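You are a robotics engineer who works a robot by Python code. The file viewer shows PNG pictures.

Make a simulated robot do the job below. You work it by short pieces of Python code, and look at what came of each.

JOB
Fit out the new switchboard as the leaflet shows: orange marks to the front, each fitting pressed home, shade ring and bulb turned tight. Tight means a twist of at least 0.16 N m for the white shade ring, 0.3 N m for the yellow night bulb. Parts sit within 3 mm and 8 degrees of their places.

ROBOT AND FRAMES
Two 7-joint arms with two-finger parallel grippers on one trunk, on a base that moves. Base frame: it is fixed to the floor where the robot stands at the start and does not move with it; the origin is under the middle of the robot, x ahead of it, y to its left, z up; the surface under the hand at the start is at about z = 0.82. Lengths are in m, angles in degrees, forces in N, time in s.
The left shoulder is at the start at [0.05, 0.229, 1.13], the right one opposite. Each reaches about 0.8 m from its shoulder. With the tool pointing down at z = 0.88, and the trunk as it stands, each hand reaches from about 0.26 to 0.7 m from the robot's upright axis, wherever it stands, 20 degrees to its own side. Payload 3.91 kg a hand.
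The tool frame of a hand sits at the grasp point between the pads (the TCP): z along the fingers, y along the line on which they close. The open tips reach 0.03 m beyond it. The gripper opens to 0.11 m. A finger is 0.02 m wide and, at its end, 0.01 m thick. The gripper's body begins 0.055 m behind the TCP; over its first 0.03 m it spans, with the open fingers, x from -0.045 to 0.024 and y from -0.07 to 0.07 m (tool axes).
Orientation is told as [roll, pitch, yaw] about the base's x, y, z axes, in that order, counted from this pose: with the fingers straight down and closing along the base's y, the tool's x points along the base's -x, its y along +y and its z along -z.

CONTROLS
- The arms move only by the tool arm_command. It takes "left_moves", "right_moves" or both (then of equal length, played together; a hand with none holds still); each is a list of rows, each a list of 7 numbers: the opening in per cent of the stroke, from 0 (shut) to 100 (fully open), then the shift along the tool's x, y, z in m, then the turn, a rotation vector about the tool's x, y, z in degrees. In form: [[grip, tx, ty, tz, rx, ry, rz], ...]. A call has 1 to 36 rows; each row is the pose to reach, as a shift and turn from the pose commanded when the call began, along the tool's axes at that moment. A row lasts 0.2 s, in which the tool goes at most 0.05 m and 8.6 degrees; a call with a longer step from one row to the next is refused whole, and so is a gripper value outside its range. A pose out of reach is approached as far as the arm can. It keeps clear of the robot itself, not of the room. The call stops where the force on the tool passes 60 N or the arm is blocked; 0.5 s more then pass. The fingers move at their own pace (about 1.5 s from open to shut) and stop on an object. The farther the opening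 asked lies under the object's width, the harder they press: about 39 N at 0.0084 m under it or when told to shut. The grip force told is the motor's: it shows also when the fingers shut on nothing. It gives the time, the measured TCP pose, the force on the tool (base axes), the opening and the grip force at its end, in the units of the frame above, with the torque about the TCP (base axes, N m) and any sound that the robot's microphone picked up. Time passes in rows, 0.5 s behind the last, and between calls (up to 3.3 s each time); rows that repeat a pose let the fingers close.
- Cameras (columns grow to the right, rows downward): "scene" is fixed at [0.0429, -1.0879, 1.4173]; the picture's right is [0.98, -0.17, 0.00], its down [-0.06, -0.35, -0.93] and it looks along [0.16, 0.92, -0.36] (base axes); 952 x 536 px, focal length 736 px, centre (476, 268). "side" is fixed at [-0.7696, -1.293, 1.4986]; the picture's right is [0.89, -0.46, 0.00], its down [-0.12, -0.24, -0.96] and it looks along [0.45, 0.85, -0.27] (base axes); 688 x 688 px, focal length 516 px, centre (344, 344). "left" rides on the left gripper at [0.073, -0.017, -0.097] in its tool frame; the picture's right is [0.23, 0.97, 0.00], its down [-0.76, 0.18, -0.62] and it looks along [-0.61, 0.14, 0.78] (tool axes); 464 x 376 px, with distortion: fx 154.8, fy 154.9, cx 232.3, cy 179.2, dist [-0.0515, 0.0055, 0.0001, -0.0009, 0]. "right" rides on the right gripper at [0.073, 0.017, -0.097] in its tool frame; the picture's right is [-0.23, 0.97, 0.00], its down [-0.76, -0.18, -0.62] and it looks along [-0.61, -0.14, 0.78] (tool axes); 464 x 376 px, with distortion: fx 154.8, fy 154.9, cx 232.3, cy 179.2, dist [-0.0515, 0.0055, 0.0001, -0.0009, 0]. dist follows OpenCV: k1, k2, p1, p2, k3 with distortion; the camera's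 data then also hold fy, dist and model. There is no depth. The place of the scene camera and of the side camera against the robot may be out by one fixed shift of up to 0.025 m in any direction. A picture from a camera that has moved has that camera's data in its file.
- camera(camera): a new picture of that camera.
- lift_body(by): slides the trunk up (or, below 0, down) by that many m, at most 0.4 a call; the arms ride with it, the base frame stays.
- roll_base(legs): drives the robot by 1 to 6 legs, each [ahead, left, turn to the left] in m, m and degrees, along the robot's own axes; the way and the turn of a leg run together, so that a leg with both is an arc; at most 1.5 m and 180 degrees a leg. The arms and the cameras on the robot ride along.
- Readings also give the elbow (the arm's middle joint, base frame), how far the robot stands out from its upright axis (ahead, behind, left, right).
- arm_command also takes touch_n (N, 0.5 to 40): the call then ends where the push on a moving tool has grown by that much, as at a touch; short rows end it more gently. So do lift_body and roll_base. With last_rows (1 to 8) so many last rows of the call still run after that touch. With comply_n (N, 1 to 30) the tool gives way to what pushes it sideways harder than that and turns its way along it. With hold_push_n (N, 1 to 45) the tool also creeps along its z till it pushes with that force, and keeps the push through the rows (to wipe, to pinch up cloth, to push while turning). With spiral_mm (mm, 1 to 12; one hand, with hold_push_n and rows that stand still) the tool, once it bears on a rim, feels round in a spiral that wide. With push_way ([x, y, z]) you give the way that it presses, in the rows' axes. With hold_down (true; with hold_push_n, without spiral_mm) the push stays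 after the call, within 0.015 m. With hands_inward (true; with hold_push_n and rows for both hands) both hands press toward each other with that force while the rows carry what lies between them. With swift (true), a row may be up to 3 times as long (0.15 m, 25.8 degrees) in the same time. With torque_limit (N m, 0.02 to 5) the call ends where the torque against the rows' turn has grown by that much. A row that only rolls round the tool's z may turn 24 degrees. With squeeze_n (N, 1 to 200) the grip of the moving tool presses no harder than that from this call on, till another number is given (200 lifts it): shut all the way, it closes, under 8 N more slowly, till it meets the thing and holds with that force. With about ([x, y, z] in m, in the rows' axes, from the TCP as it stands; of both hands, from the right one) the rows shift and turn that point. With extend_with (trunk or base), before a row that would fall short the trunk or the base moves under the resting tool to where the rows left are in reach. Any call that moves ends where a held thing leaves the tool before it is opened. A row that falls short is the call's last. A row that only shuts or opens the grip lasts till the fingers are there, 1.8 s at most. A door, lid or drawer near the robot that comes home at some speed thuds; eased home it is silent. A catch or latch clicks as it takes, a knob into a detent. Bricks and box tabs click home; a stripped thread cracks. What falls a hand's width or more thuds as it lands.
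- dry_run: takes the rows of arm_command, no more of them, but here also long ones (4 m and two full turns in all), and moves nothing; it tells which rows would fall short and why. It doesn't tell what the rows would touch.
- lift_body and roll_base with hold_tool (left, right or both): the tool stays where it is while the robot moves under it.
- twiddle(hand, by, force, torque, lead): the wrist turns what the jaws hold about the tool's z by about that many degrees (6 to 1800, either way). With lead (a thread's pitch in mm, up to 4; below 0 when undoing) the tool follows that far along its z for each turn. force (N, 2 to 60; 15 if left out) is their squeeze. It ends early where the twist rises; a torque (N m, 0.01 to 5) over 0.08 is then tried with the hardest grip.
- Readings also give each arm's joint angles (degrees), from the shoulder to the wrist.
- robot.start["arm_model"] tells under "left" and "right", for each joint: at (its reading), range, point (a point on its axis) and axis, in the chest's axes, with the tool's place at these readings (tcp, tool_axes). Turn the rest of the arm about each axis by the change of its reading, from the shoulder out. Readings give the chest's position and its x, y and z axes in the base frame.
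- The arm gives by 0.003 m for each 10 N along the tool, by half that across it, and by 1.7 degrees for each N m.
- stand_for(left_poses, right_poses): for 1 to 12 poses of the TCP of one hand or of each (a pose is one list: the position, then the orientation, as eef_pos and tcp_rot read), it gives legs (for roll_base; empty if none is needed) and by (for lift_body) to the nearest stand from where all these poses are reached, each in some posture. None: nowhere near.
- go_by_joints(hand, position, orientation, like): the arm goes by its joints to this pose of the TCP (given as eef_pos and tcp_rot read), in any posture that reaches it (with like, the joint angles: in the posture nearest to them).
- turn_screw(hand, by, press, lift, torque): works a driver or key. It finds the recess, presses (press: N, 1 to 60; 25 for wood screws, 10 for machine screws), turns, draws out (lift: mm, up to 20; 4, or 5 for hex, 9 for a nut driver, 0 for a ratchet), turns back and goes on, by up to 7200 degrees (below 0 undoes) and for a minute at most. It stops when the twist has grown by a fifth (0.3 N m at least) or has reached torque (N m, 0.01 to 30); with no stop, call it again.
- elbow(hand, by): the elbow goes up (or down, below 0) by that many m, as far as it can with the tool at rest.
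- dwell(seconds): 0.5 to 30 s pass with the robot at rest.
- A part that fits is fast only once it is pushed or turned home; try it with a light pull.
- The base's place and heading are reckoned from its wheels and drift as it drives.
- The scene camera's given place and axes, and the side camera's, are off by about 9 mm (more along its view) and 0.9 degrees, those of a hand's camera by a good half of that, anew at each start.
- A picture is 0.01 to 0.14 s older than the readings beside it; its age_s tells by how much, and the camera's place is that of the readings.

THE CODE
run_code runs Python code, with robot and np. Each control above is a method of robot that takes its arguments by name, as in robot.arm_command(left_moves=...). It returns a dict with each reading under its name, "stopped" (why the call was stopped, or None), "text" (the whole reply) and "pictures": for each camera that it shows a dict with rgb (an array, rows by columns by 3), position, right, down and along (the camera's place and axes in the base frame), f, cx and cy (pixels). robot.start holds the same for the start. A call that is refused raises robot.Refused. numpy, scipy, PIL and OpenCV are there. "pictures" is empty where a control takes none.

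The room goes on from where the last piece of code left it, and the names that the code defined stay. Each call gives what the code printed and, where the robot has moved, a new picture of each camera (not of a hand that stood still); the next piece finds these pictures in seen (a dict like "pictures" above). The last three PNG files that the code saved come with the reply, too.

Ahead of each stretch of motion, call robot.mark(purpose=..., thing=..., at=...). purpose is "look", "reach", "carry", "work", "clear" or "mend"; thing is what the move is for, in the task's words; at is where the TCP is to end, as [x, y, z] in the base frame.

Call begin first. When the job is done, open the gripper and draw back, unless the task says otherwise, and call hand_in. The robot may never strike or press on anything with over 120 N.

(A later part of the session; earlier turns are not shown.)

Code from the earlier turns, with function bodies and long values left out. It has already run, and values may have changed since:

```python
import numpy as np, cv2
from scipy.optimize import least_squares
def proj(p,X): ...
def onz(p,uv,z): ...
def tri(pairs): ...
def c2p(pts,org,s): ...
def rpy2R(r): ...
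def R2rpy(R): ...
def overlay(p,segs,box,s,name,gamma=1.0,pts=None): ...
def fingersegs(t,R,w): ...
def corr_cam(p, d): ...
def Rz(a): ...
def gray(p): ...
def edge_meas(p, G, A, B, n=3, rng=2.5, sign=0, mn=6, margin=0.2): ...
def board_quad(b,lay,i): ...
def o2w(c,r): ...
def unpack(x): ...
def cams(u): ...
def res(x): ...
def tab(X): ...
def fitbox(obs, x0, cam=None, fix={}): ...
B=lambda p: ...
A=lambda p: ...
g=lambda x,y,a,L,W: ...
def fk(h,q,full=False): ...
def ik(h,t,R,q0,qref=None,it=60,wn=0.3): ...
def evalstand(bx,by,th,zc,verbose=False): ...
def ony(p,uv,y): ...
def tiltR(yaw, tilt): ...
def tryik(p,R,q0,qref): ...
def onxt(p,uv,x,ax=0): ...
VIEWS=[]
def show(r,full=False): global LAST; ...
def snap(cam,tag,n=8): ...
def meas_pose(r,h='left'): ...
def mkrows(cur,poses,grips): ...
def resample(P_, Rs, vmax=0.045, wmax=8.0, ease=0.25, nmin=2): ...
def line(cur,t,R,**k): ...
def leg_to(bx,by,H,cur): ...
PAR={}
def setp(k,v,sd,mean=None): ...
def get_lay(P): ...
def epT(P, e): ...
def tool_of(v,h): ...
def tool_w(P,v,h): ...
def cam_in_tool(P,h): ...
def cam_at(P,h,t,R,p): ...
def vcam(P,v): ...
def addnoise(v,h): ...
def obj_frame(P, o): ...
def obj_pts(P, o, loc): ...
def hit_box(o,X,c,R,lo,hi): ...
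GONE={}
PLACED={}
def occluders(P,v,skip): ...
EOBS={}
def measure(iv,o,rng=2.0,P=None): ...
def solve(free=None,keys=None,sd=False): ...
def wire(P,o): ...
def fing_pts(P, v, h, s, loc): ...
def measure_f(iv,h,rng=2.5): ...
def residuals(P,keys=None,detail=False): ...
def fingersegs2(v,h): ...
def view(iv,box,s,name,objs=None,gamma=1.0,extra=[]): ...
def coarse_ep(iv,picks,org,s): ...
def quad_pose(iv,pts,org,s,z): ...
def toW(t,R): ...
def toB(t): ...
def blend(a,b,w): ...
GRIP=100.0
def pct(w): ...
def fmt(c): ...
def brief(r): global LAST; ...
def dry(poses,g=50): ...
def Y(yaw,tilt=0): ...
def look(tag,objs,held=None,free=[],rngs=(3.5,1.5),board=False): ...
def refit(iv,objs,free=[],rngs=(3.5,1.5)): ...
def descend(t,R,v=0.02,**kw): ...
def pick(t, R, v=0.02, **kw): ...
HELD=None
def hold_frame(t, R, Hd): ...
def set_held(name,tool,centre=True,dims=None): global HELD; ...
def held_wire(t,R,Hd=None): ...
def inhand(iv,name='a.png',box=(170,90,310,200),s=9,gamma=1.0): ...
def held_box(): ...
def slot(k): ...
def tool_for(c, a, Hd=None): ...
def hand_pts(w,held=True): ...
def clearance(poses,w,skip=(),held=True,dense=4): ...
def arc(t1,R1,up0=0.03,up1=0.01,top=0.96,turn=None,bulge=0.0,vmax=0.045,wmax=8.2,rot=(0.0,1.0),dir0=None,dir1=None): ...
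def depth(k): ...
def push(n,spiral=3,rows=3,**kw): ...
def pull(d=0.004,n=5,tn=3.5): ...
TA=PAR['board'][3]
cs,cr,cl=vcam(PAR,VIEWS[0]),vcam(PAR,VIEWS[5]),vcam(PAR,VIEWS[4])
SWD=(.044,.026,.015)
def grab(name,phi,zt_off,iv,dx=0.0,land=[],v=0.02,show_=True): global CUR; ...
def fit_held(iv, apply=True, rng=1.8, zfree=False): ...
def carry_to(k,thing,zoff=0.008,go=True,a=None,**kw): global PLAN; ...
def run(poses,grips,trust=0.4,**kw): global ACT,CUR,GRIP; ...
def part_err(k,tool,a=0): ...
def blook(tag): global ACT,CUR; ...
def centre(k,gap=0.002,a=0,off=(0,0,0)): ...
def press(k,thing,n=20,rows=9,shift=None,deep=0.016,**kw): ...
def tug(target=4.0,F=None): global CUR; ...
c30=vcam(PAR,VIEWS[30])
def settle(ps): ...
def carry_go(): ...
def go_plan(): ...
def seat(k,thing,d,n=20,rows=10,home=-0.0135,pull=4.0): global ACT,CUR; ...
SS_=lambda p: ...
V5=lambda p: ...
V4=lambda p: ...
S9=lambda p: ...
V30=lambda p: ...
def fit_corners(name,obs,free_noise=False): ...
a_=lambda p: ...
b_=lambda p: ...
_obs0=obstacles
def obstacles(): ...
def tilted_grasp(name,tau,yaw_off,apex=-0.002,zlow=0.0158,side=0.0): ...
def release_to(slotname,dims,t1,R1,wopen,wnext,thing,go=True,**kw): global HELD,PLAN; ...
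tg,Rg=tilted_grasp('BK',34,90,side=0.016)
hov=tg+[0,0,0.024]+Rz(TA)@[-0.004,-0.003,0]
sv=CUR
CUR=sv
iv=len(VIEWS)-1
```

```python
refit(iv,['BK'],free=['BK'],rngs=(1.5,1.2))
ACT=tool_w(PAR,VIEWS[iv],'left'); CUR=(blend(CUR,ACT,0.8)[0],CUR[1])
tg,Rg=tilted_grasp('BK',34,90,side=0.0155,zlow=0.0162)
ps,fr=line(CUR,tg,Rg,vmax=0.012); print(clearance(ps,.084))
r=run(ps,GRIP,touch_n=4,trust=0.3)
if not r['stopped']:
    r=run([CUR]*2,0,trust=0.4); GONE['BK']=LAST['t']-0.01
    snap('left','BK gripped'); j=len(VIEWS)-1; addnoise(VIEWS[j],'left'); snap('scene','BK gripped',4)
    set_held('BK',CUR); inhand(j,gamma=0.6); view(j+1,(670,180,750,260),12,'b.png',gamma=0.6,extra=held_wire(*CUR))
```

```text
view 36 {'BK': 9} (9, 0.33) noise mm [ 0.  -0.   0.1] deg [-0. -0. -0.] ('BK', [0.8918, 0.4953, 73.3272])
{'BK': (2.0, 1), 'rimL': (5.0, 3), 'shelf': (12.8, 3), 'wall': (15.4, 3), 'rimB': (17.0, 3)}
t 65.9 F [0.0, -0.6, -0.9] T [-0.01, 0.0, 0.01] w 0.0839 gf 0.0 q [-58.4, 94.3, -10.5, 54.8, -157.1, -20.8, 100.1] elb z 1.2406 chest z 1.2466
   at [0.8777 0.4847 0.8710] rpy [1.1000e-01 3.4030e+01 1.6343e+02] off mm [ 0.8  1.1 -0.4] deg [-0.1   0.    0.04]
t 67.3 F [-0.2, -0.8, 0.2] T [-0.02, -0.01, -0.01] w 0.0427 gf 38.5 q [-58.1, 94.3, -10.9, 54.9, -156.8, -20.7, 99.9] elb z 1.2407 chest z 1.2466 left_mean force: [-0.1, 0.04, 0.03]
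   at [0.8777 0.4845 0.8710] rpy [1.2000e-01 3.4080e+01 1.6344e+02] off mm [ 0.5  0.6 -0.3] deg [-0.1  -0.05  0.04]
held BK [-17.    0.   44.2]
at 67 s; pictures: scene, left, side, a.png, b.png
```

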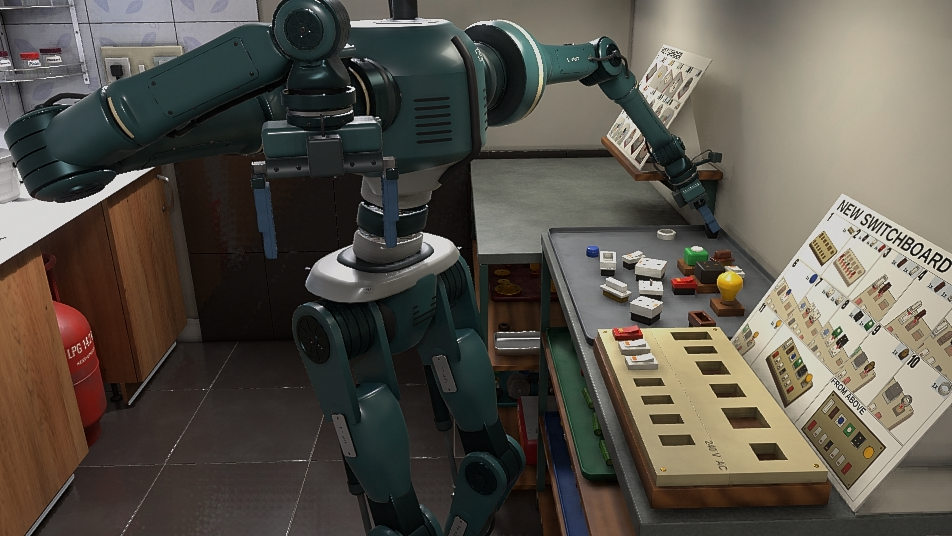

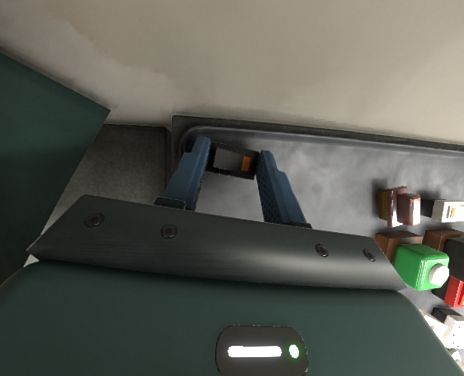

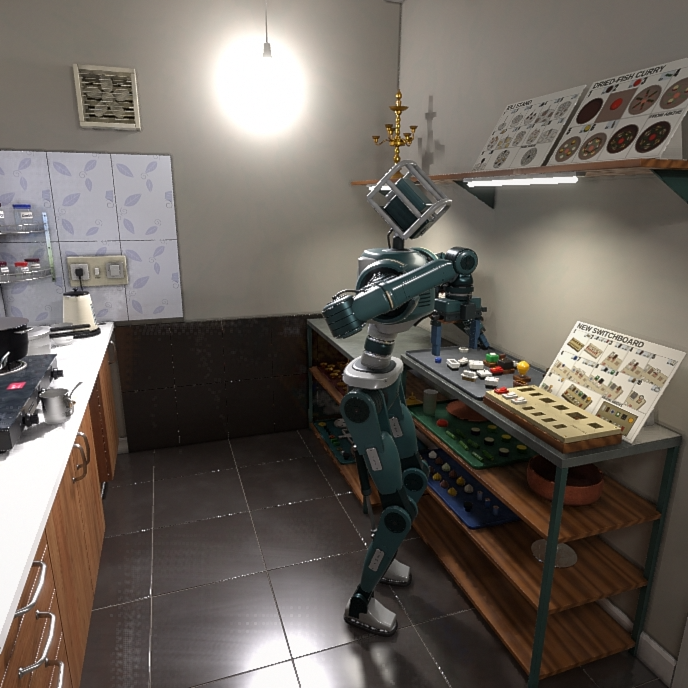

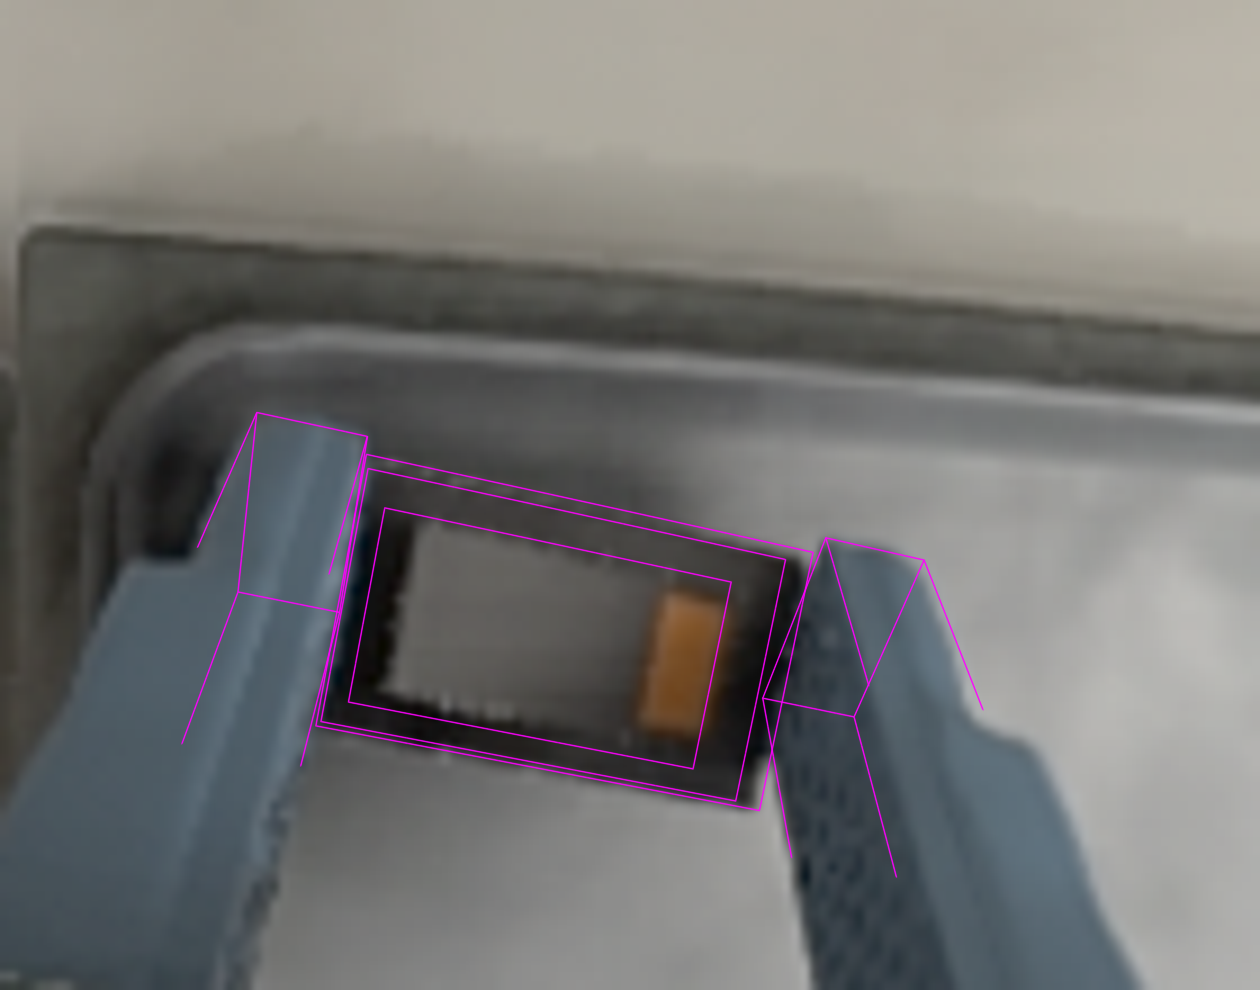

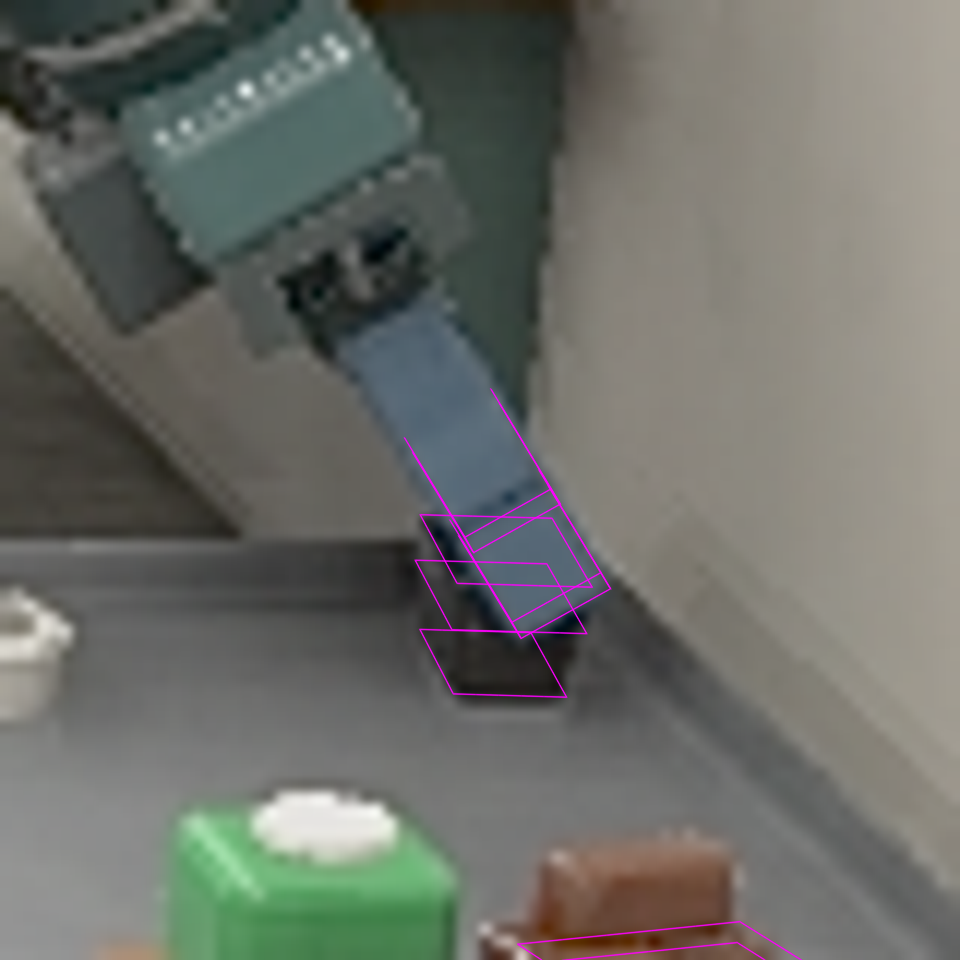

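```python
carry_to('F4','black switch',go=False,zoff=0.008,up0=0.022,up1=0.016,top=0.955,rot=(0.18,0.95),bulge=-0.05)
ps=PLAN[0]; print(fmt(ps[-1]),clearance(ps,.043,skip=('board','rimL','rimB')))
sv=CUR; CUR=ps[-1]; print(clearance([(ps[-1][0]-[0,0,0.022],ps[-1][1])],.053,held=False)); CUR=sv
```

```text
23 {'board': (8.0, 22), 'rimB': (11.2, 0), 'shelf': (12.2, 0), 'rimL': (12.7, 0), 'F3': (16.5, 20)} every row is in reach
[0.4498 -0.1998 0.9210] rpy [ 0.   34.02 81.89] {'shelf': (12.2, 0), 'F3': (16.5, 20), 'wall': (18.1, 0), 'F2': (21.7, 19), 'F1': (24.5, 17)}
{'board': (1.7, 0), 'F3': (27.3, 0), 'F2': (37.6, 0), 'F1': (62.0, 0), 'leaflet': (156.2, 0)}
at 67 s; pictures: scene, side
```

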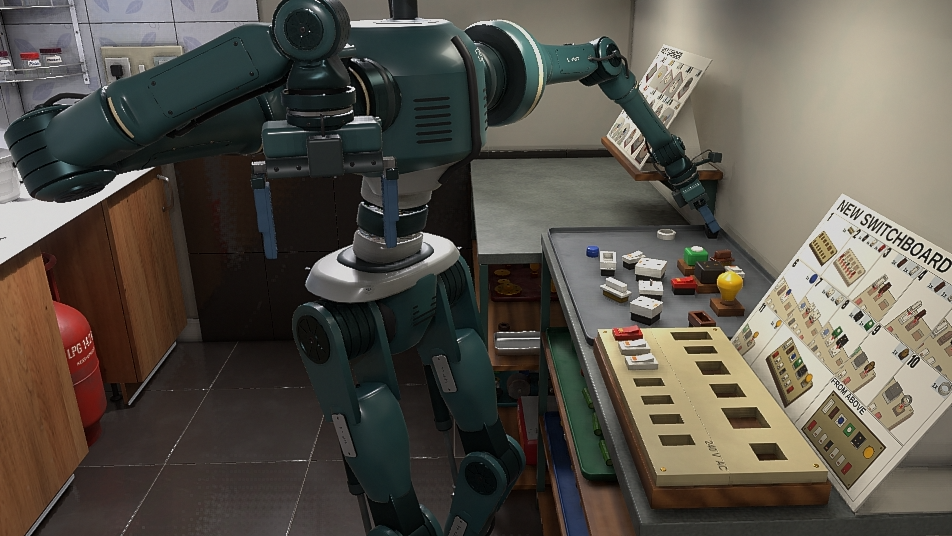

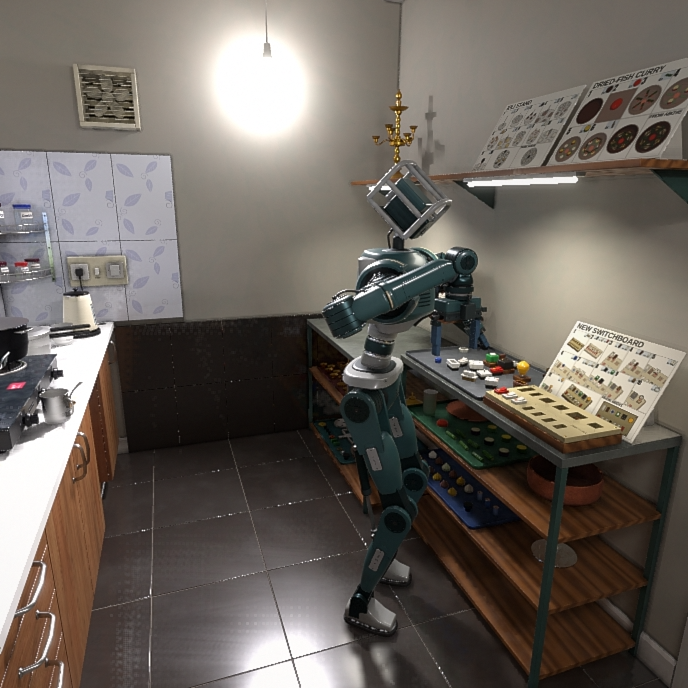

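```python
iv=carry_go(); d,rv=part_err('F4',ACT); snap('scene','F4 hover',4)
inhand(iv,box=(150,70,330,210),s=7,gamma=0.7); view(iv+1,(605,315,695,400),12,'b.png',extra=held_wire(*ACT),gamma=0.7)
```

```text
t 72.8 F [0.4, 0.1, 0.2] T [-0.01, 0.0, -0.01] w 0.0427 gf 38.6 q [60.1, 29.4, -85.5, 103.3, -132.3, 54.7, 26.6] elb z 1.1101 chest z 1.2469
   at [0.4484 -0.1994 0.9201] rpy [-0.11 34.05 81.59] off mm [-1.3  0.4 -0.9] deg [-0.05 -0.08 -0.24]
view 40 {'B': 3, 'F5': 14, 'F6': 14, 'F7': 14, 'R3': 8, 'R4': 16, 'R5': 16} (85, 0.3) noise mm [-1.4  0.3 -0.1] deg [-0.   -0.01  0.01]
   part vs F4 mm [-2.72  0.33  7.01] deg [-0.04 -0.1  -0.22]
at 73 s; pictures: scene, left, side, a.png, b.png
```

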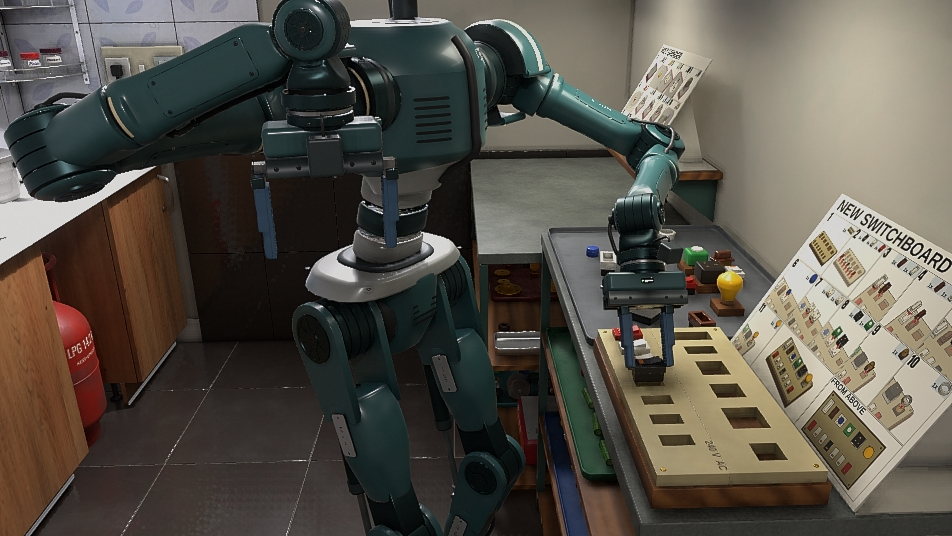

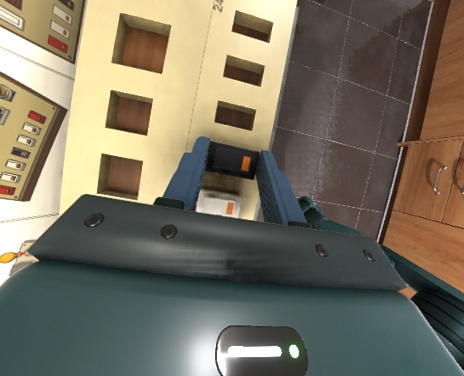

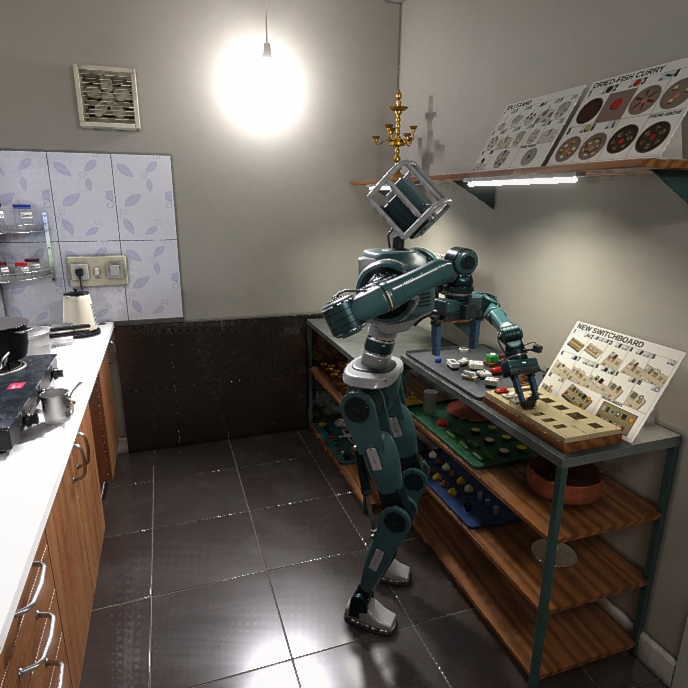

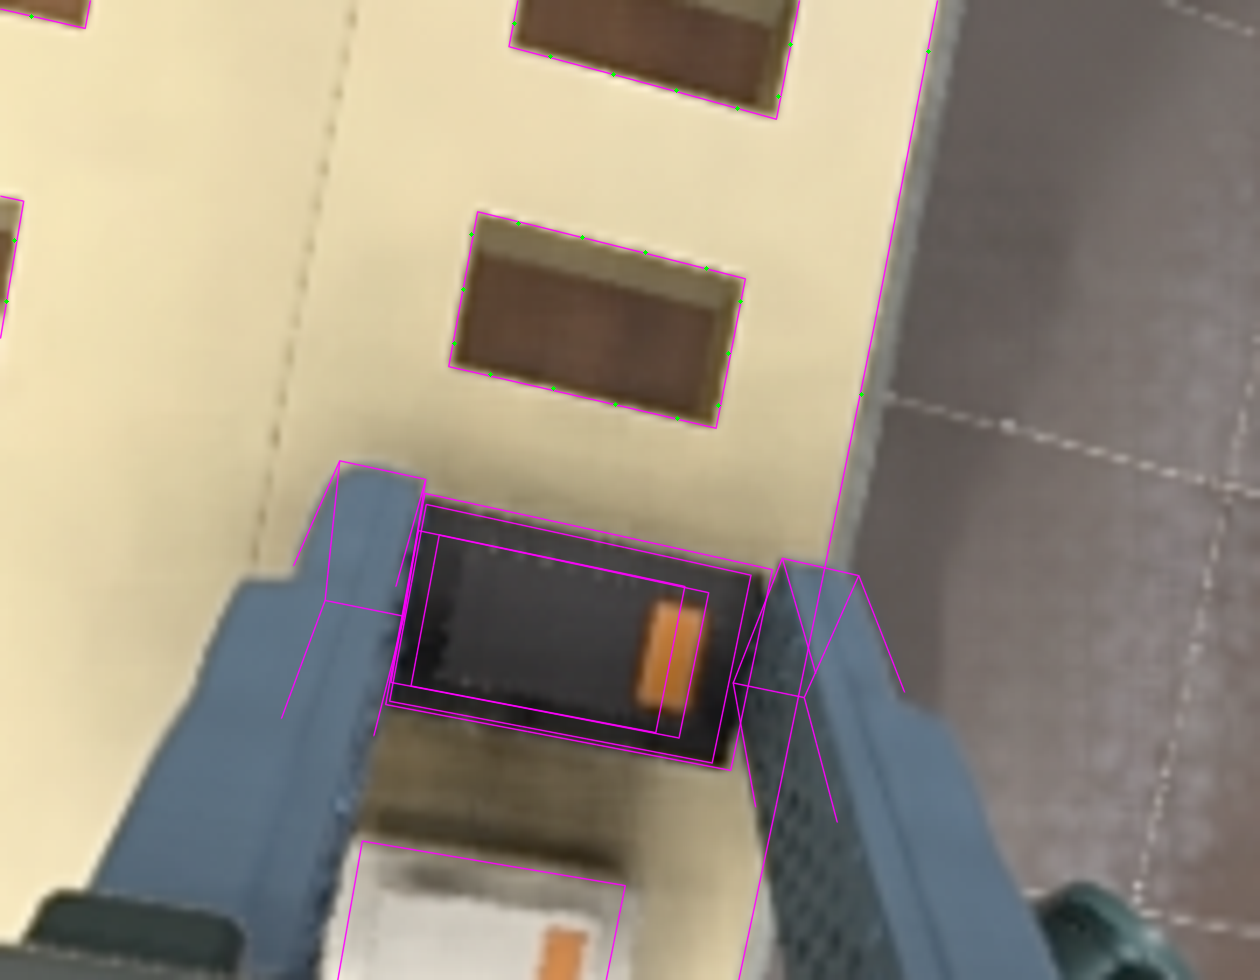

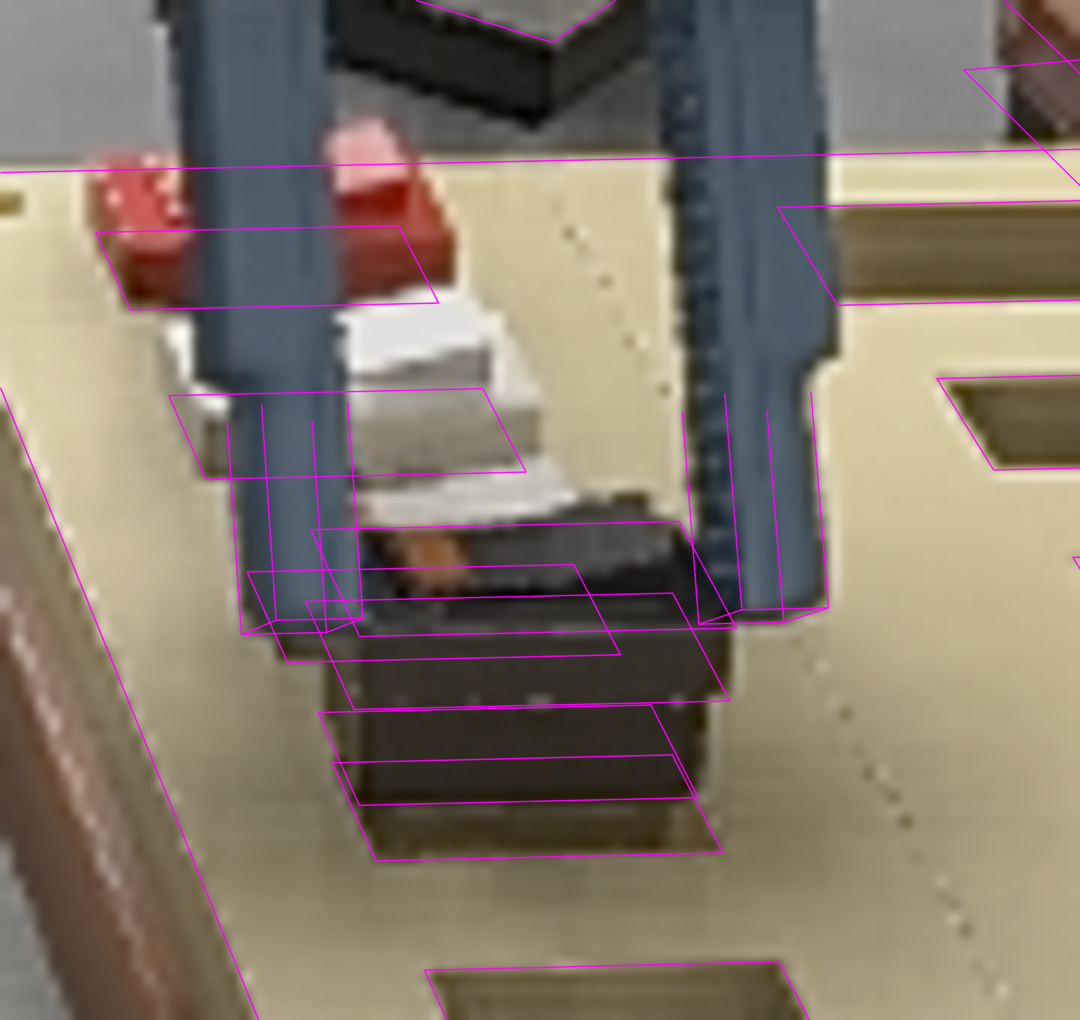

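```python
centre('F4',gap=0.003); iv=blook('F4 low'); d,rv=part_err('F4',ACT)
sh=-Rz(TA)@[d[0],d[1],0]; z0=d[2]
zs=[0.0015,-0.003,-0.0075,-0.0115,-0.0145,-0.017,-0.0195,-0.022,-0.024]
robot.mark(purpose='work',thing='black switch',at=toB(CUR[0]-[0,0,0.017]))
r=run([(CUR[0]+sh+[0,0,z-z0],CUR[1]) for z in zs],0,touch_n=18)
iv=blook('F4 in'); part_err('F4',ACT); inhand(iv,box=(150,70,330,210),s=7,gamma=0.7)
```

```text
t 73.5 F [-0.4, -0.6, -0.5] T [0.0, 0.02, -0.02] w 0.0427 gf 38.6 q [59.9, 29.5, -85.6, 102.4, -132.0, 53.9, 25.9] elb z 1.1069 chest z 1.2469
   at [0.4511 -0.1996 0.9161] rpy [-0.1  34.14 81.69] off mm [1.4 0.1 0.2] deg [-0.12 -0.05 -0.11]
view 42 {'B': 3, 'F5': 14, 'F6': 14, 'F7': 14, 'R3': 8, 'R4': 16, 'R5': 16} (85, 0.23) noise mm [-0.4 -0.2  0. ] deg [ 0.01 -0.03 -0.05]
   part vs F4 mm [ 0.93 -0.03  3.19] deg [-0.11 -0.11 -0.19]
t 76.2 F [-1.2, -0.4, 3.2] T [0.0, 0.09, 0.02] w 0.0427 gf 38.9 q [59.2, 29.0, -87.2, 100.7, -133.2, 51.5, 26.2] elb z 1.1023 chest z 1.2446 heard: snap stopped in row 9 (left hand): the force on the tool changed by as much as was asked; the commanded pose now lies on the row's line, as far along as the tool got
   at [0.4498 -0.2001 0.8996] rpy [-7.000e-02  3.420e+01  8.173e+01] off mm [ 0.1 -0.5 10.7] deg [-0.16 -0.01 -0.07]
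view 43 {'B': 3, 'F5': 16, 'F6': 16, 'F7': 9, 'R3': 8, 'R4': 16, 'R5': 11} (79, 0.23) noise mm [-0.3 -0.  -0.4] deg [-0.04 -0.   -0.04]
   part vs F4 mm [ -0.17  -0.63 -13.71] deg [-0.22 -0.07 -0.16]
at 76 s; pictures: scene, left, side, a.png
```

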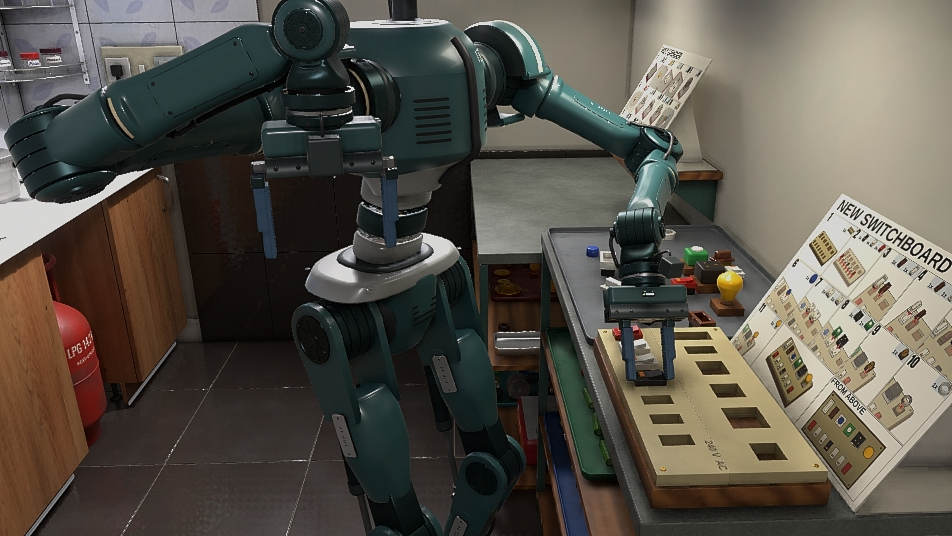

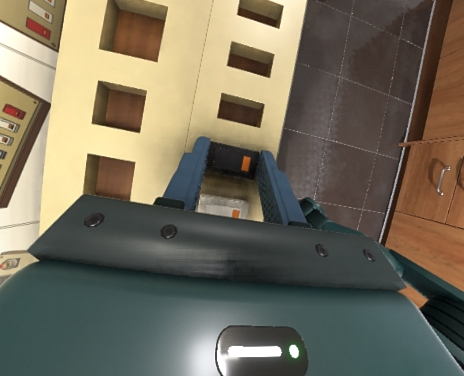

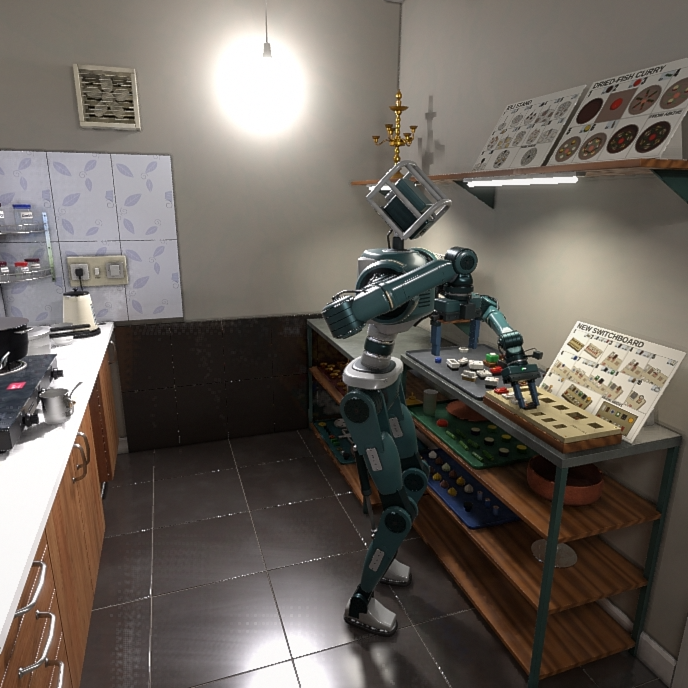

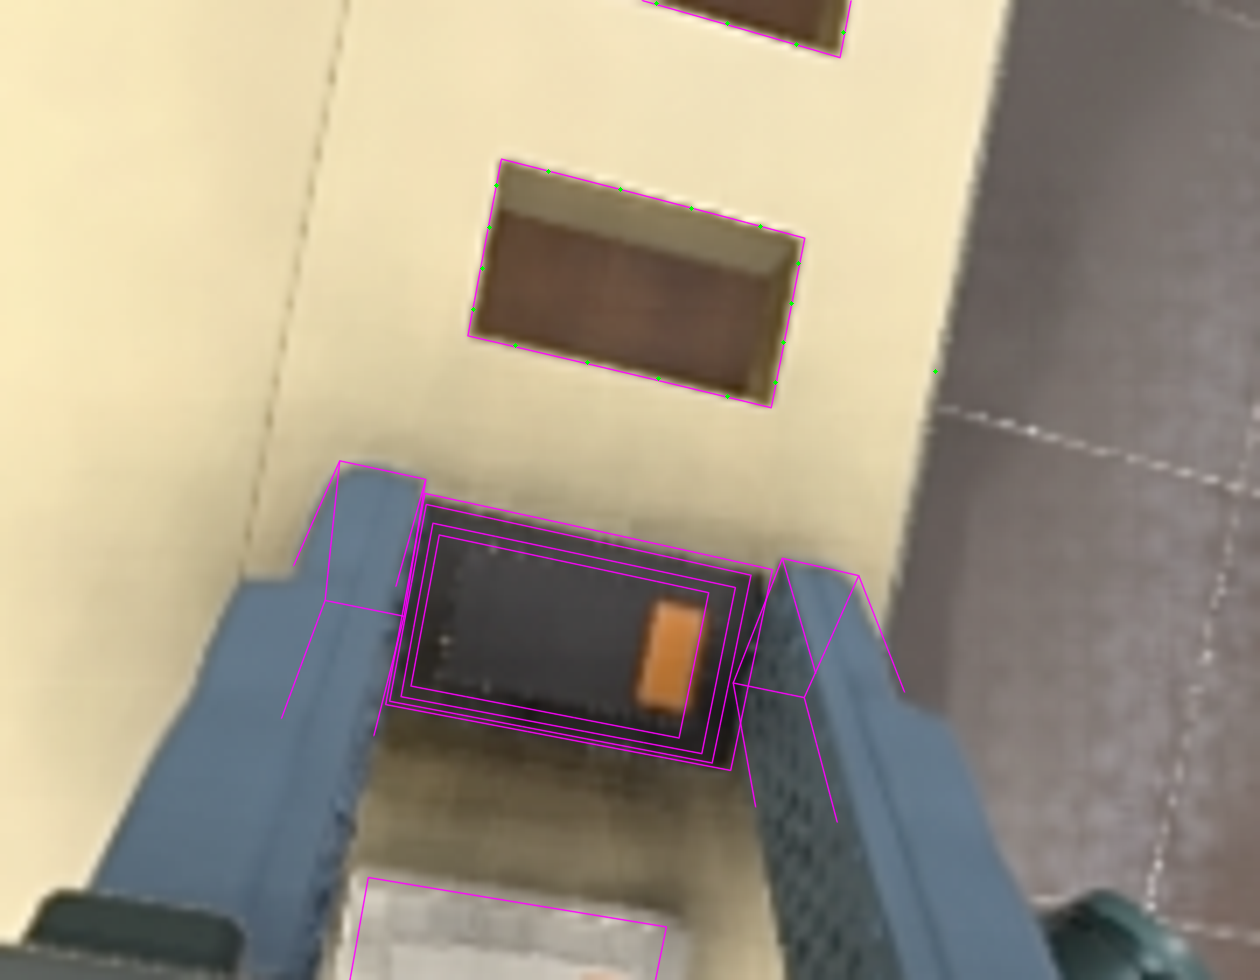

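```python
f,rise=tug(4.0,F=3.0)
p=PAR['W2']
if f<-2: release_to('F4',SWD,[p[0],p[1],0.906],Y(p[2]),.053,.036,'white switch',go=False,up0=0.02,up1=0.012,top=0.945,rot=(0.05,0.9),bulge=0.03)
sv=CUR; CUR=(np.array([p[0],p[1],0.906]),Y(p[2])); print(clearance([(CUR[0]-[0,0,.034],CUR[1])],.036)); CUR=sv
```

```text
t 76.8 F [-1.2, -4.3, -3.9] T [-0.14, 0.06, 0.0] w 0.0427 gf 39.0 q [59.2, 29.1, -87.2, 100.9, -133.4, 51.6, 26.4] elb z 1.1 chest z 1.2441
   at [0.4497 -0.2001 0.8996] rpy [-8.000e-02  3.420e+01  8.173e+01] off mm [ 0.2  0.  -1.3] deg [-0.15 -0.02 -0.05]
   pull -3.9 N (mean None), rose -0.0 mm
17 {'F4': (4.3, 0), 'board': (6.5, 0), 'BS': (18.9, 16), 'F3': (21.9, 2), 'W2': (23.0, 16)} every row is in reach
{'W2': (5.1, 0), 'BS': (5.6, 0), 'WB': (21.2, 0), 'GP': (46.8, 0), 'KN': (58.5, 0)}
at 77 s; pictures: scene, side
```

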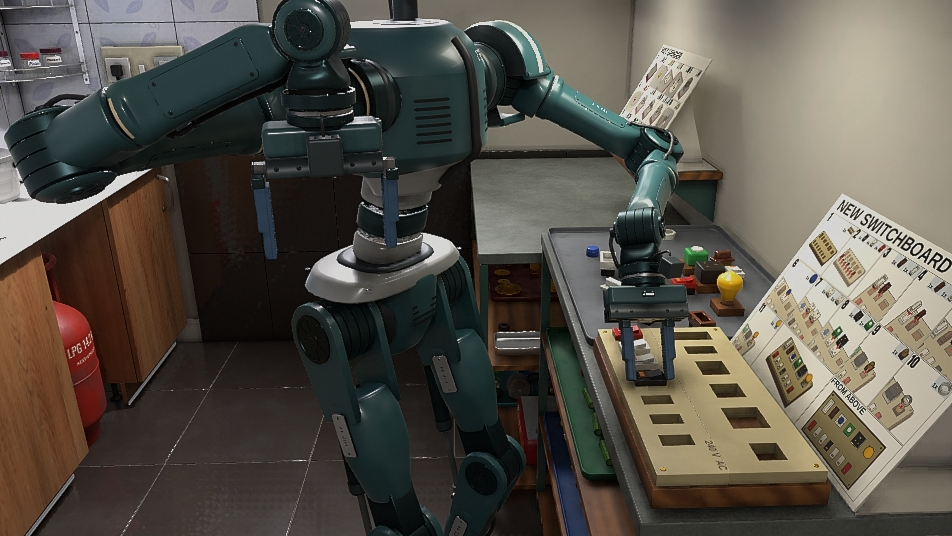

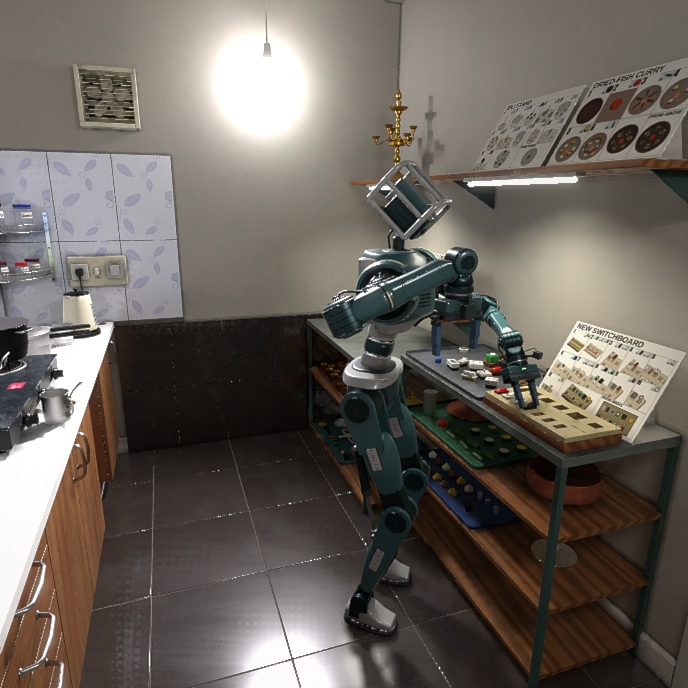

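```python
go_plan()
iv=look('W2 hover',['W2','BS','WB','RG','WC','RA'],free=['W2'])
view(iv,(40,20,380,250),4.2,'a.png')
def grab(name,phi,zt_off,iv,dx=0.0,land=[],v=0.02):
    global CUR,ACT
    ACT=tool_w(PAR,VIEWS[iv],'left'); CUR=(blend(CUR,ACT,0.7)[0],CUR[1]); p=PAR[name]; R=Y(p[2]+phi)
    t=np.array([p[0],p[1],PAR['zt'][0]+zt_off+0.03])+R[:,0]*dx
    pick(t,R,v); GONE[name]=LAST['t']-0.01
    snap('left',name+' gripped'); j=len(VIEWS)-1; addnoise(VIEWS[j],'left'); tg=blend(CUR,ACT,0.6)
    if land: refit(j,land); tg=tool_w(PAR,VIEWS[j],'left')
    CUR=(tg[0],CUR[1]); ACT=tg
    set_held(name,tg); VIEWS[j]['held']=held_box()
    return j
```

```text
t 81.6 F [-0.3, 0.2, -0.1] T [-0.03, 0.01, 0.0] w 0.0364 gf 0.1 q [63.6, 108.9, -102.4, 118.9, -102.1, 53.3, -103.9] elb z 1.2797 chest z 1.247
   at [0.6322 0.3237 0.9069] rpy [-0.02 -0.07 16.95] off mm [0.1 0.1 0.9] deg [ 0.   -0.07  0.08]
view 44 {'W2': 14, 'BS': 16, 'WB': 16, 'RG': 6, 'RA': 9} (125, 0.49) noise mm [0.3 0.1 0.3] deg [ 0.01  0.04 -0.01] ('W2', [0.6321, 0.3236, 16.9852])
at 82 s; pictures: scene, left, side, a.png
```

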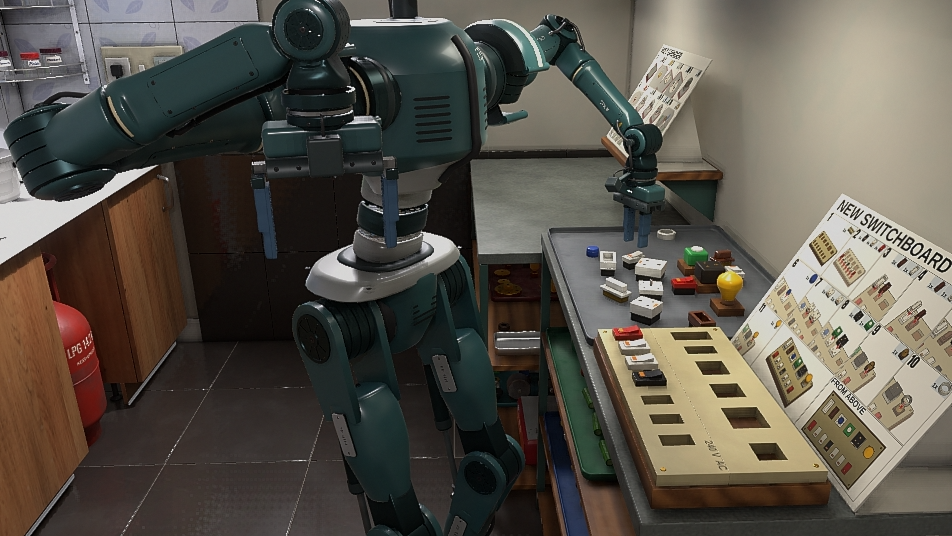

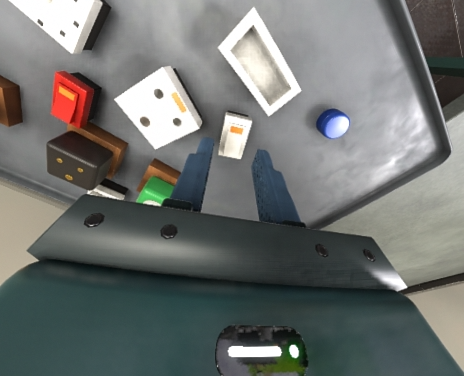

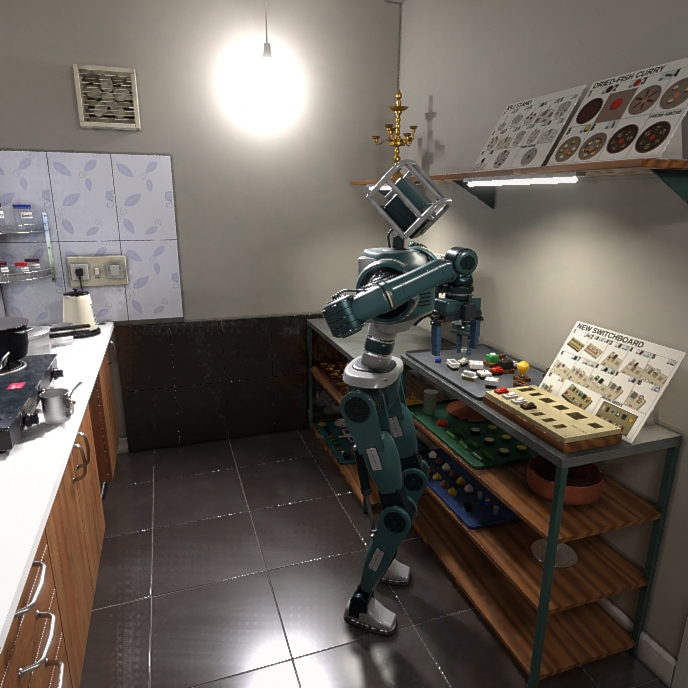

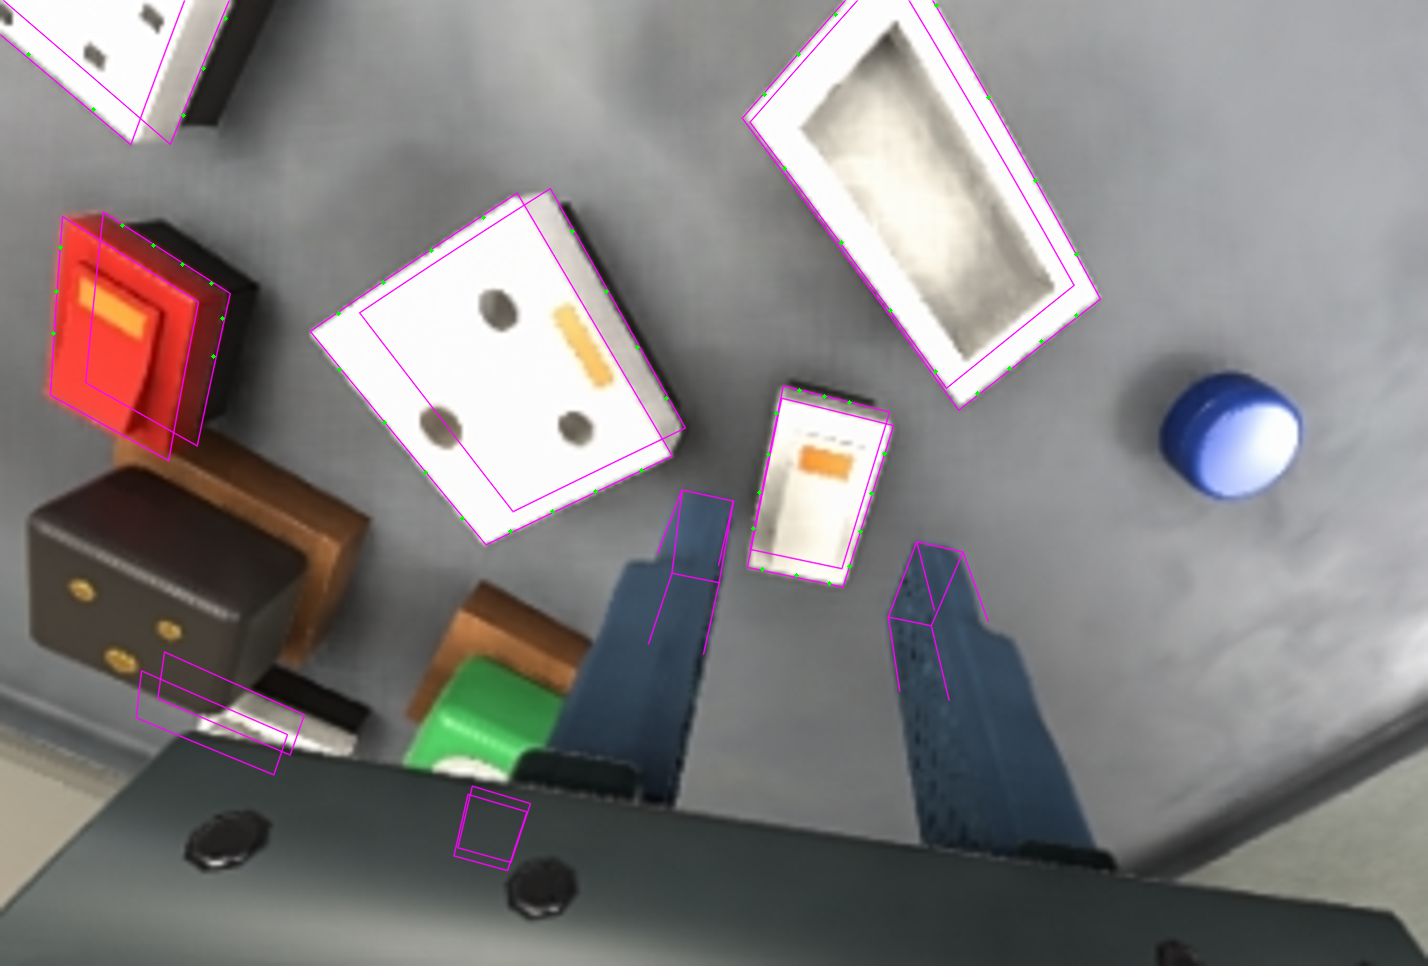

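```python
j=grab('W2',0,0.0172,44,land=['BS','WB','RA']); fit_held(j,rng=2.5)
iv=carry_to('F5','white switch',zoff=0.007,up0=0.036,up1=0.014,top=0.955,bulge=0.02)
d,rv=part_err('F5',ACT); inhand(iv,box=(150,70,330,210),s=7)
view(30,(20,120,180,200),9,'b.png',gamma=0.8); view(36,(340,160,464,260),10,'c.png',gamma=0.8)
```

```text
t 83.5 F [0.4, -0.1, 0.8] T [-0.03, -0.01, 0.0] w 0.0248 gf 39.5 q [61.4, 104.2, -106.1, 115.0, -104.7, 47.6, -101.5] elb z 1.272 chest z 1.247 left_mean force: [-0.1, -0.01, 0.41]
   at [0.6339 0.3232 0.8728] rpy [ 0.03 -0.06 16.91] off mm [ 1.7 -0.4  0.5] deg [ 0.05 -0.04 -0.08]
view 45 {'BS': 16, 'WB': 15, 'RA': 9} (40, 0.65) noise mm [-0.   0.4  0.6] deg [ 0.04  0.03 -0.  ]
held W2 [ 1.7  0.  48.3]
   near-low [0.18 0.12 0.03 0.04]   far-top [0.23 0.48 0.28 0.44] -> dx mm 0.22
19 {'board': (7.0, 18), 'BS': (9.9, 0), 'WB': (13.4, 0), 'F4': (14.8, 16), 'F3': (20.5, 15)} every row is in reach
t 87.8 F [0.4, 0.1, -0.9] T [0.01, -0.01, 0.0] w 0.0248 gf 39.1 q [73.1, 0.2, -89.9, 62.4, -104.8, 82.4, -79.1] elb z 1.1543 chest z 1.2442
   at [0.4428 -0.2572 0.9184] rpy [ 0.11  0.19 -8.13] off mm [-0.7 -0.1 -3.8] deg [ 0.14  0.21 -0.02]
view 46 {'B': 6, 'F6': 13, 'F7': 15, 'R1': 2} (36, 0.33) noise mm [-1.   0.3  0.3] deg [ 0.    0.   -0.04]
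   part vs F5 mm [-1.9   0.02  3.52] deg [ 0.11  0.23 -0.06]
at 88 s; pictures: scene, left, side, a.png, b.png, c.png
```

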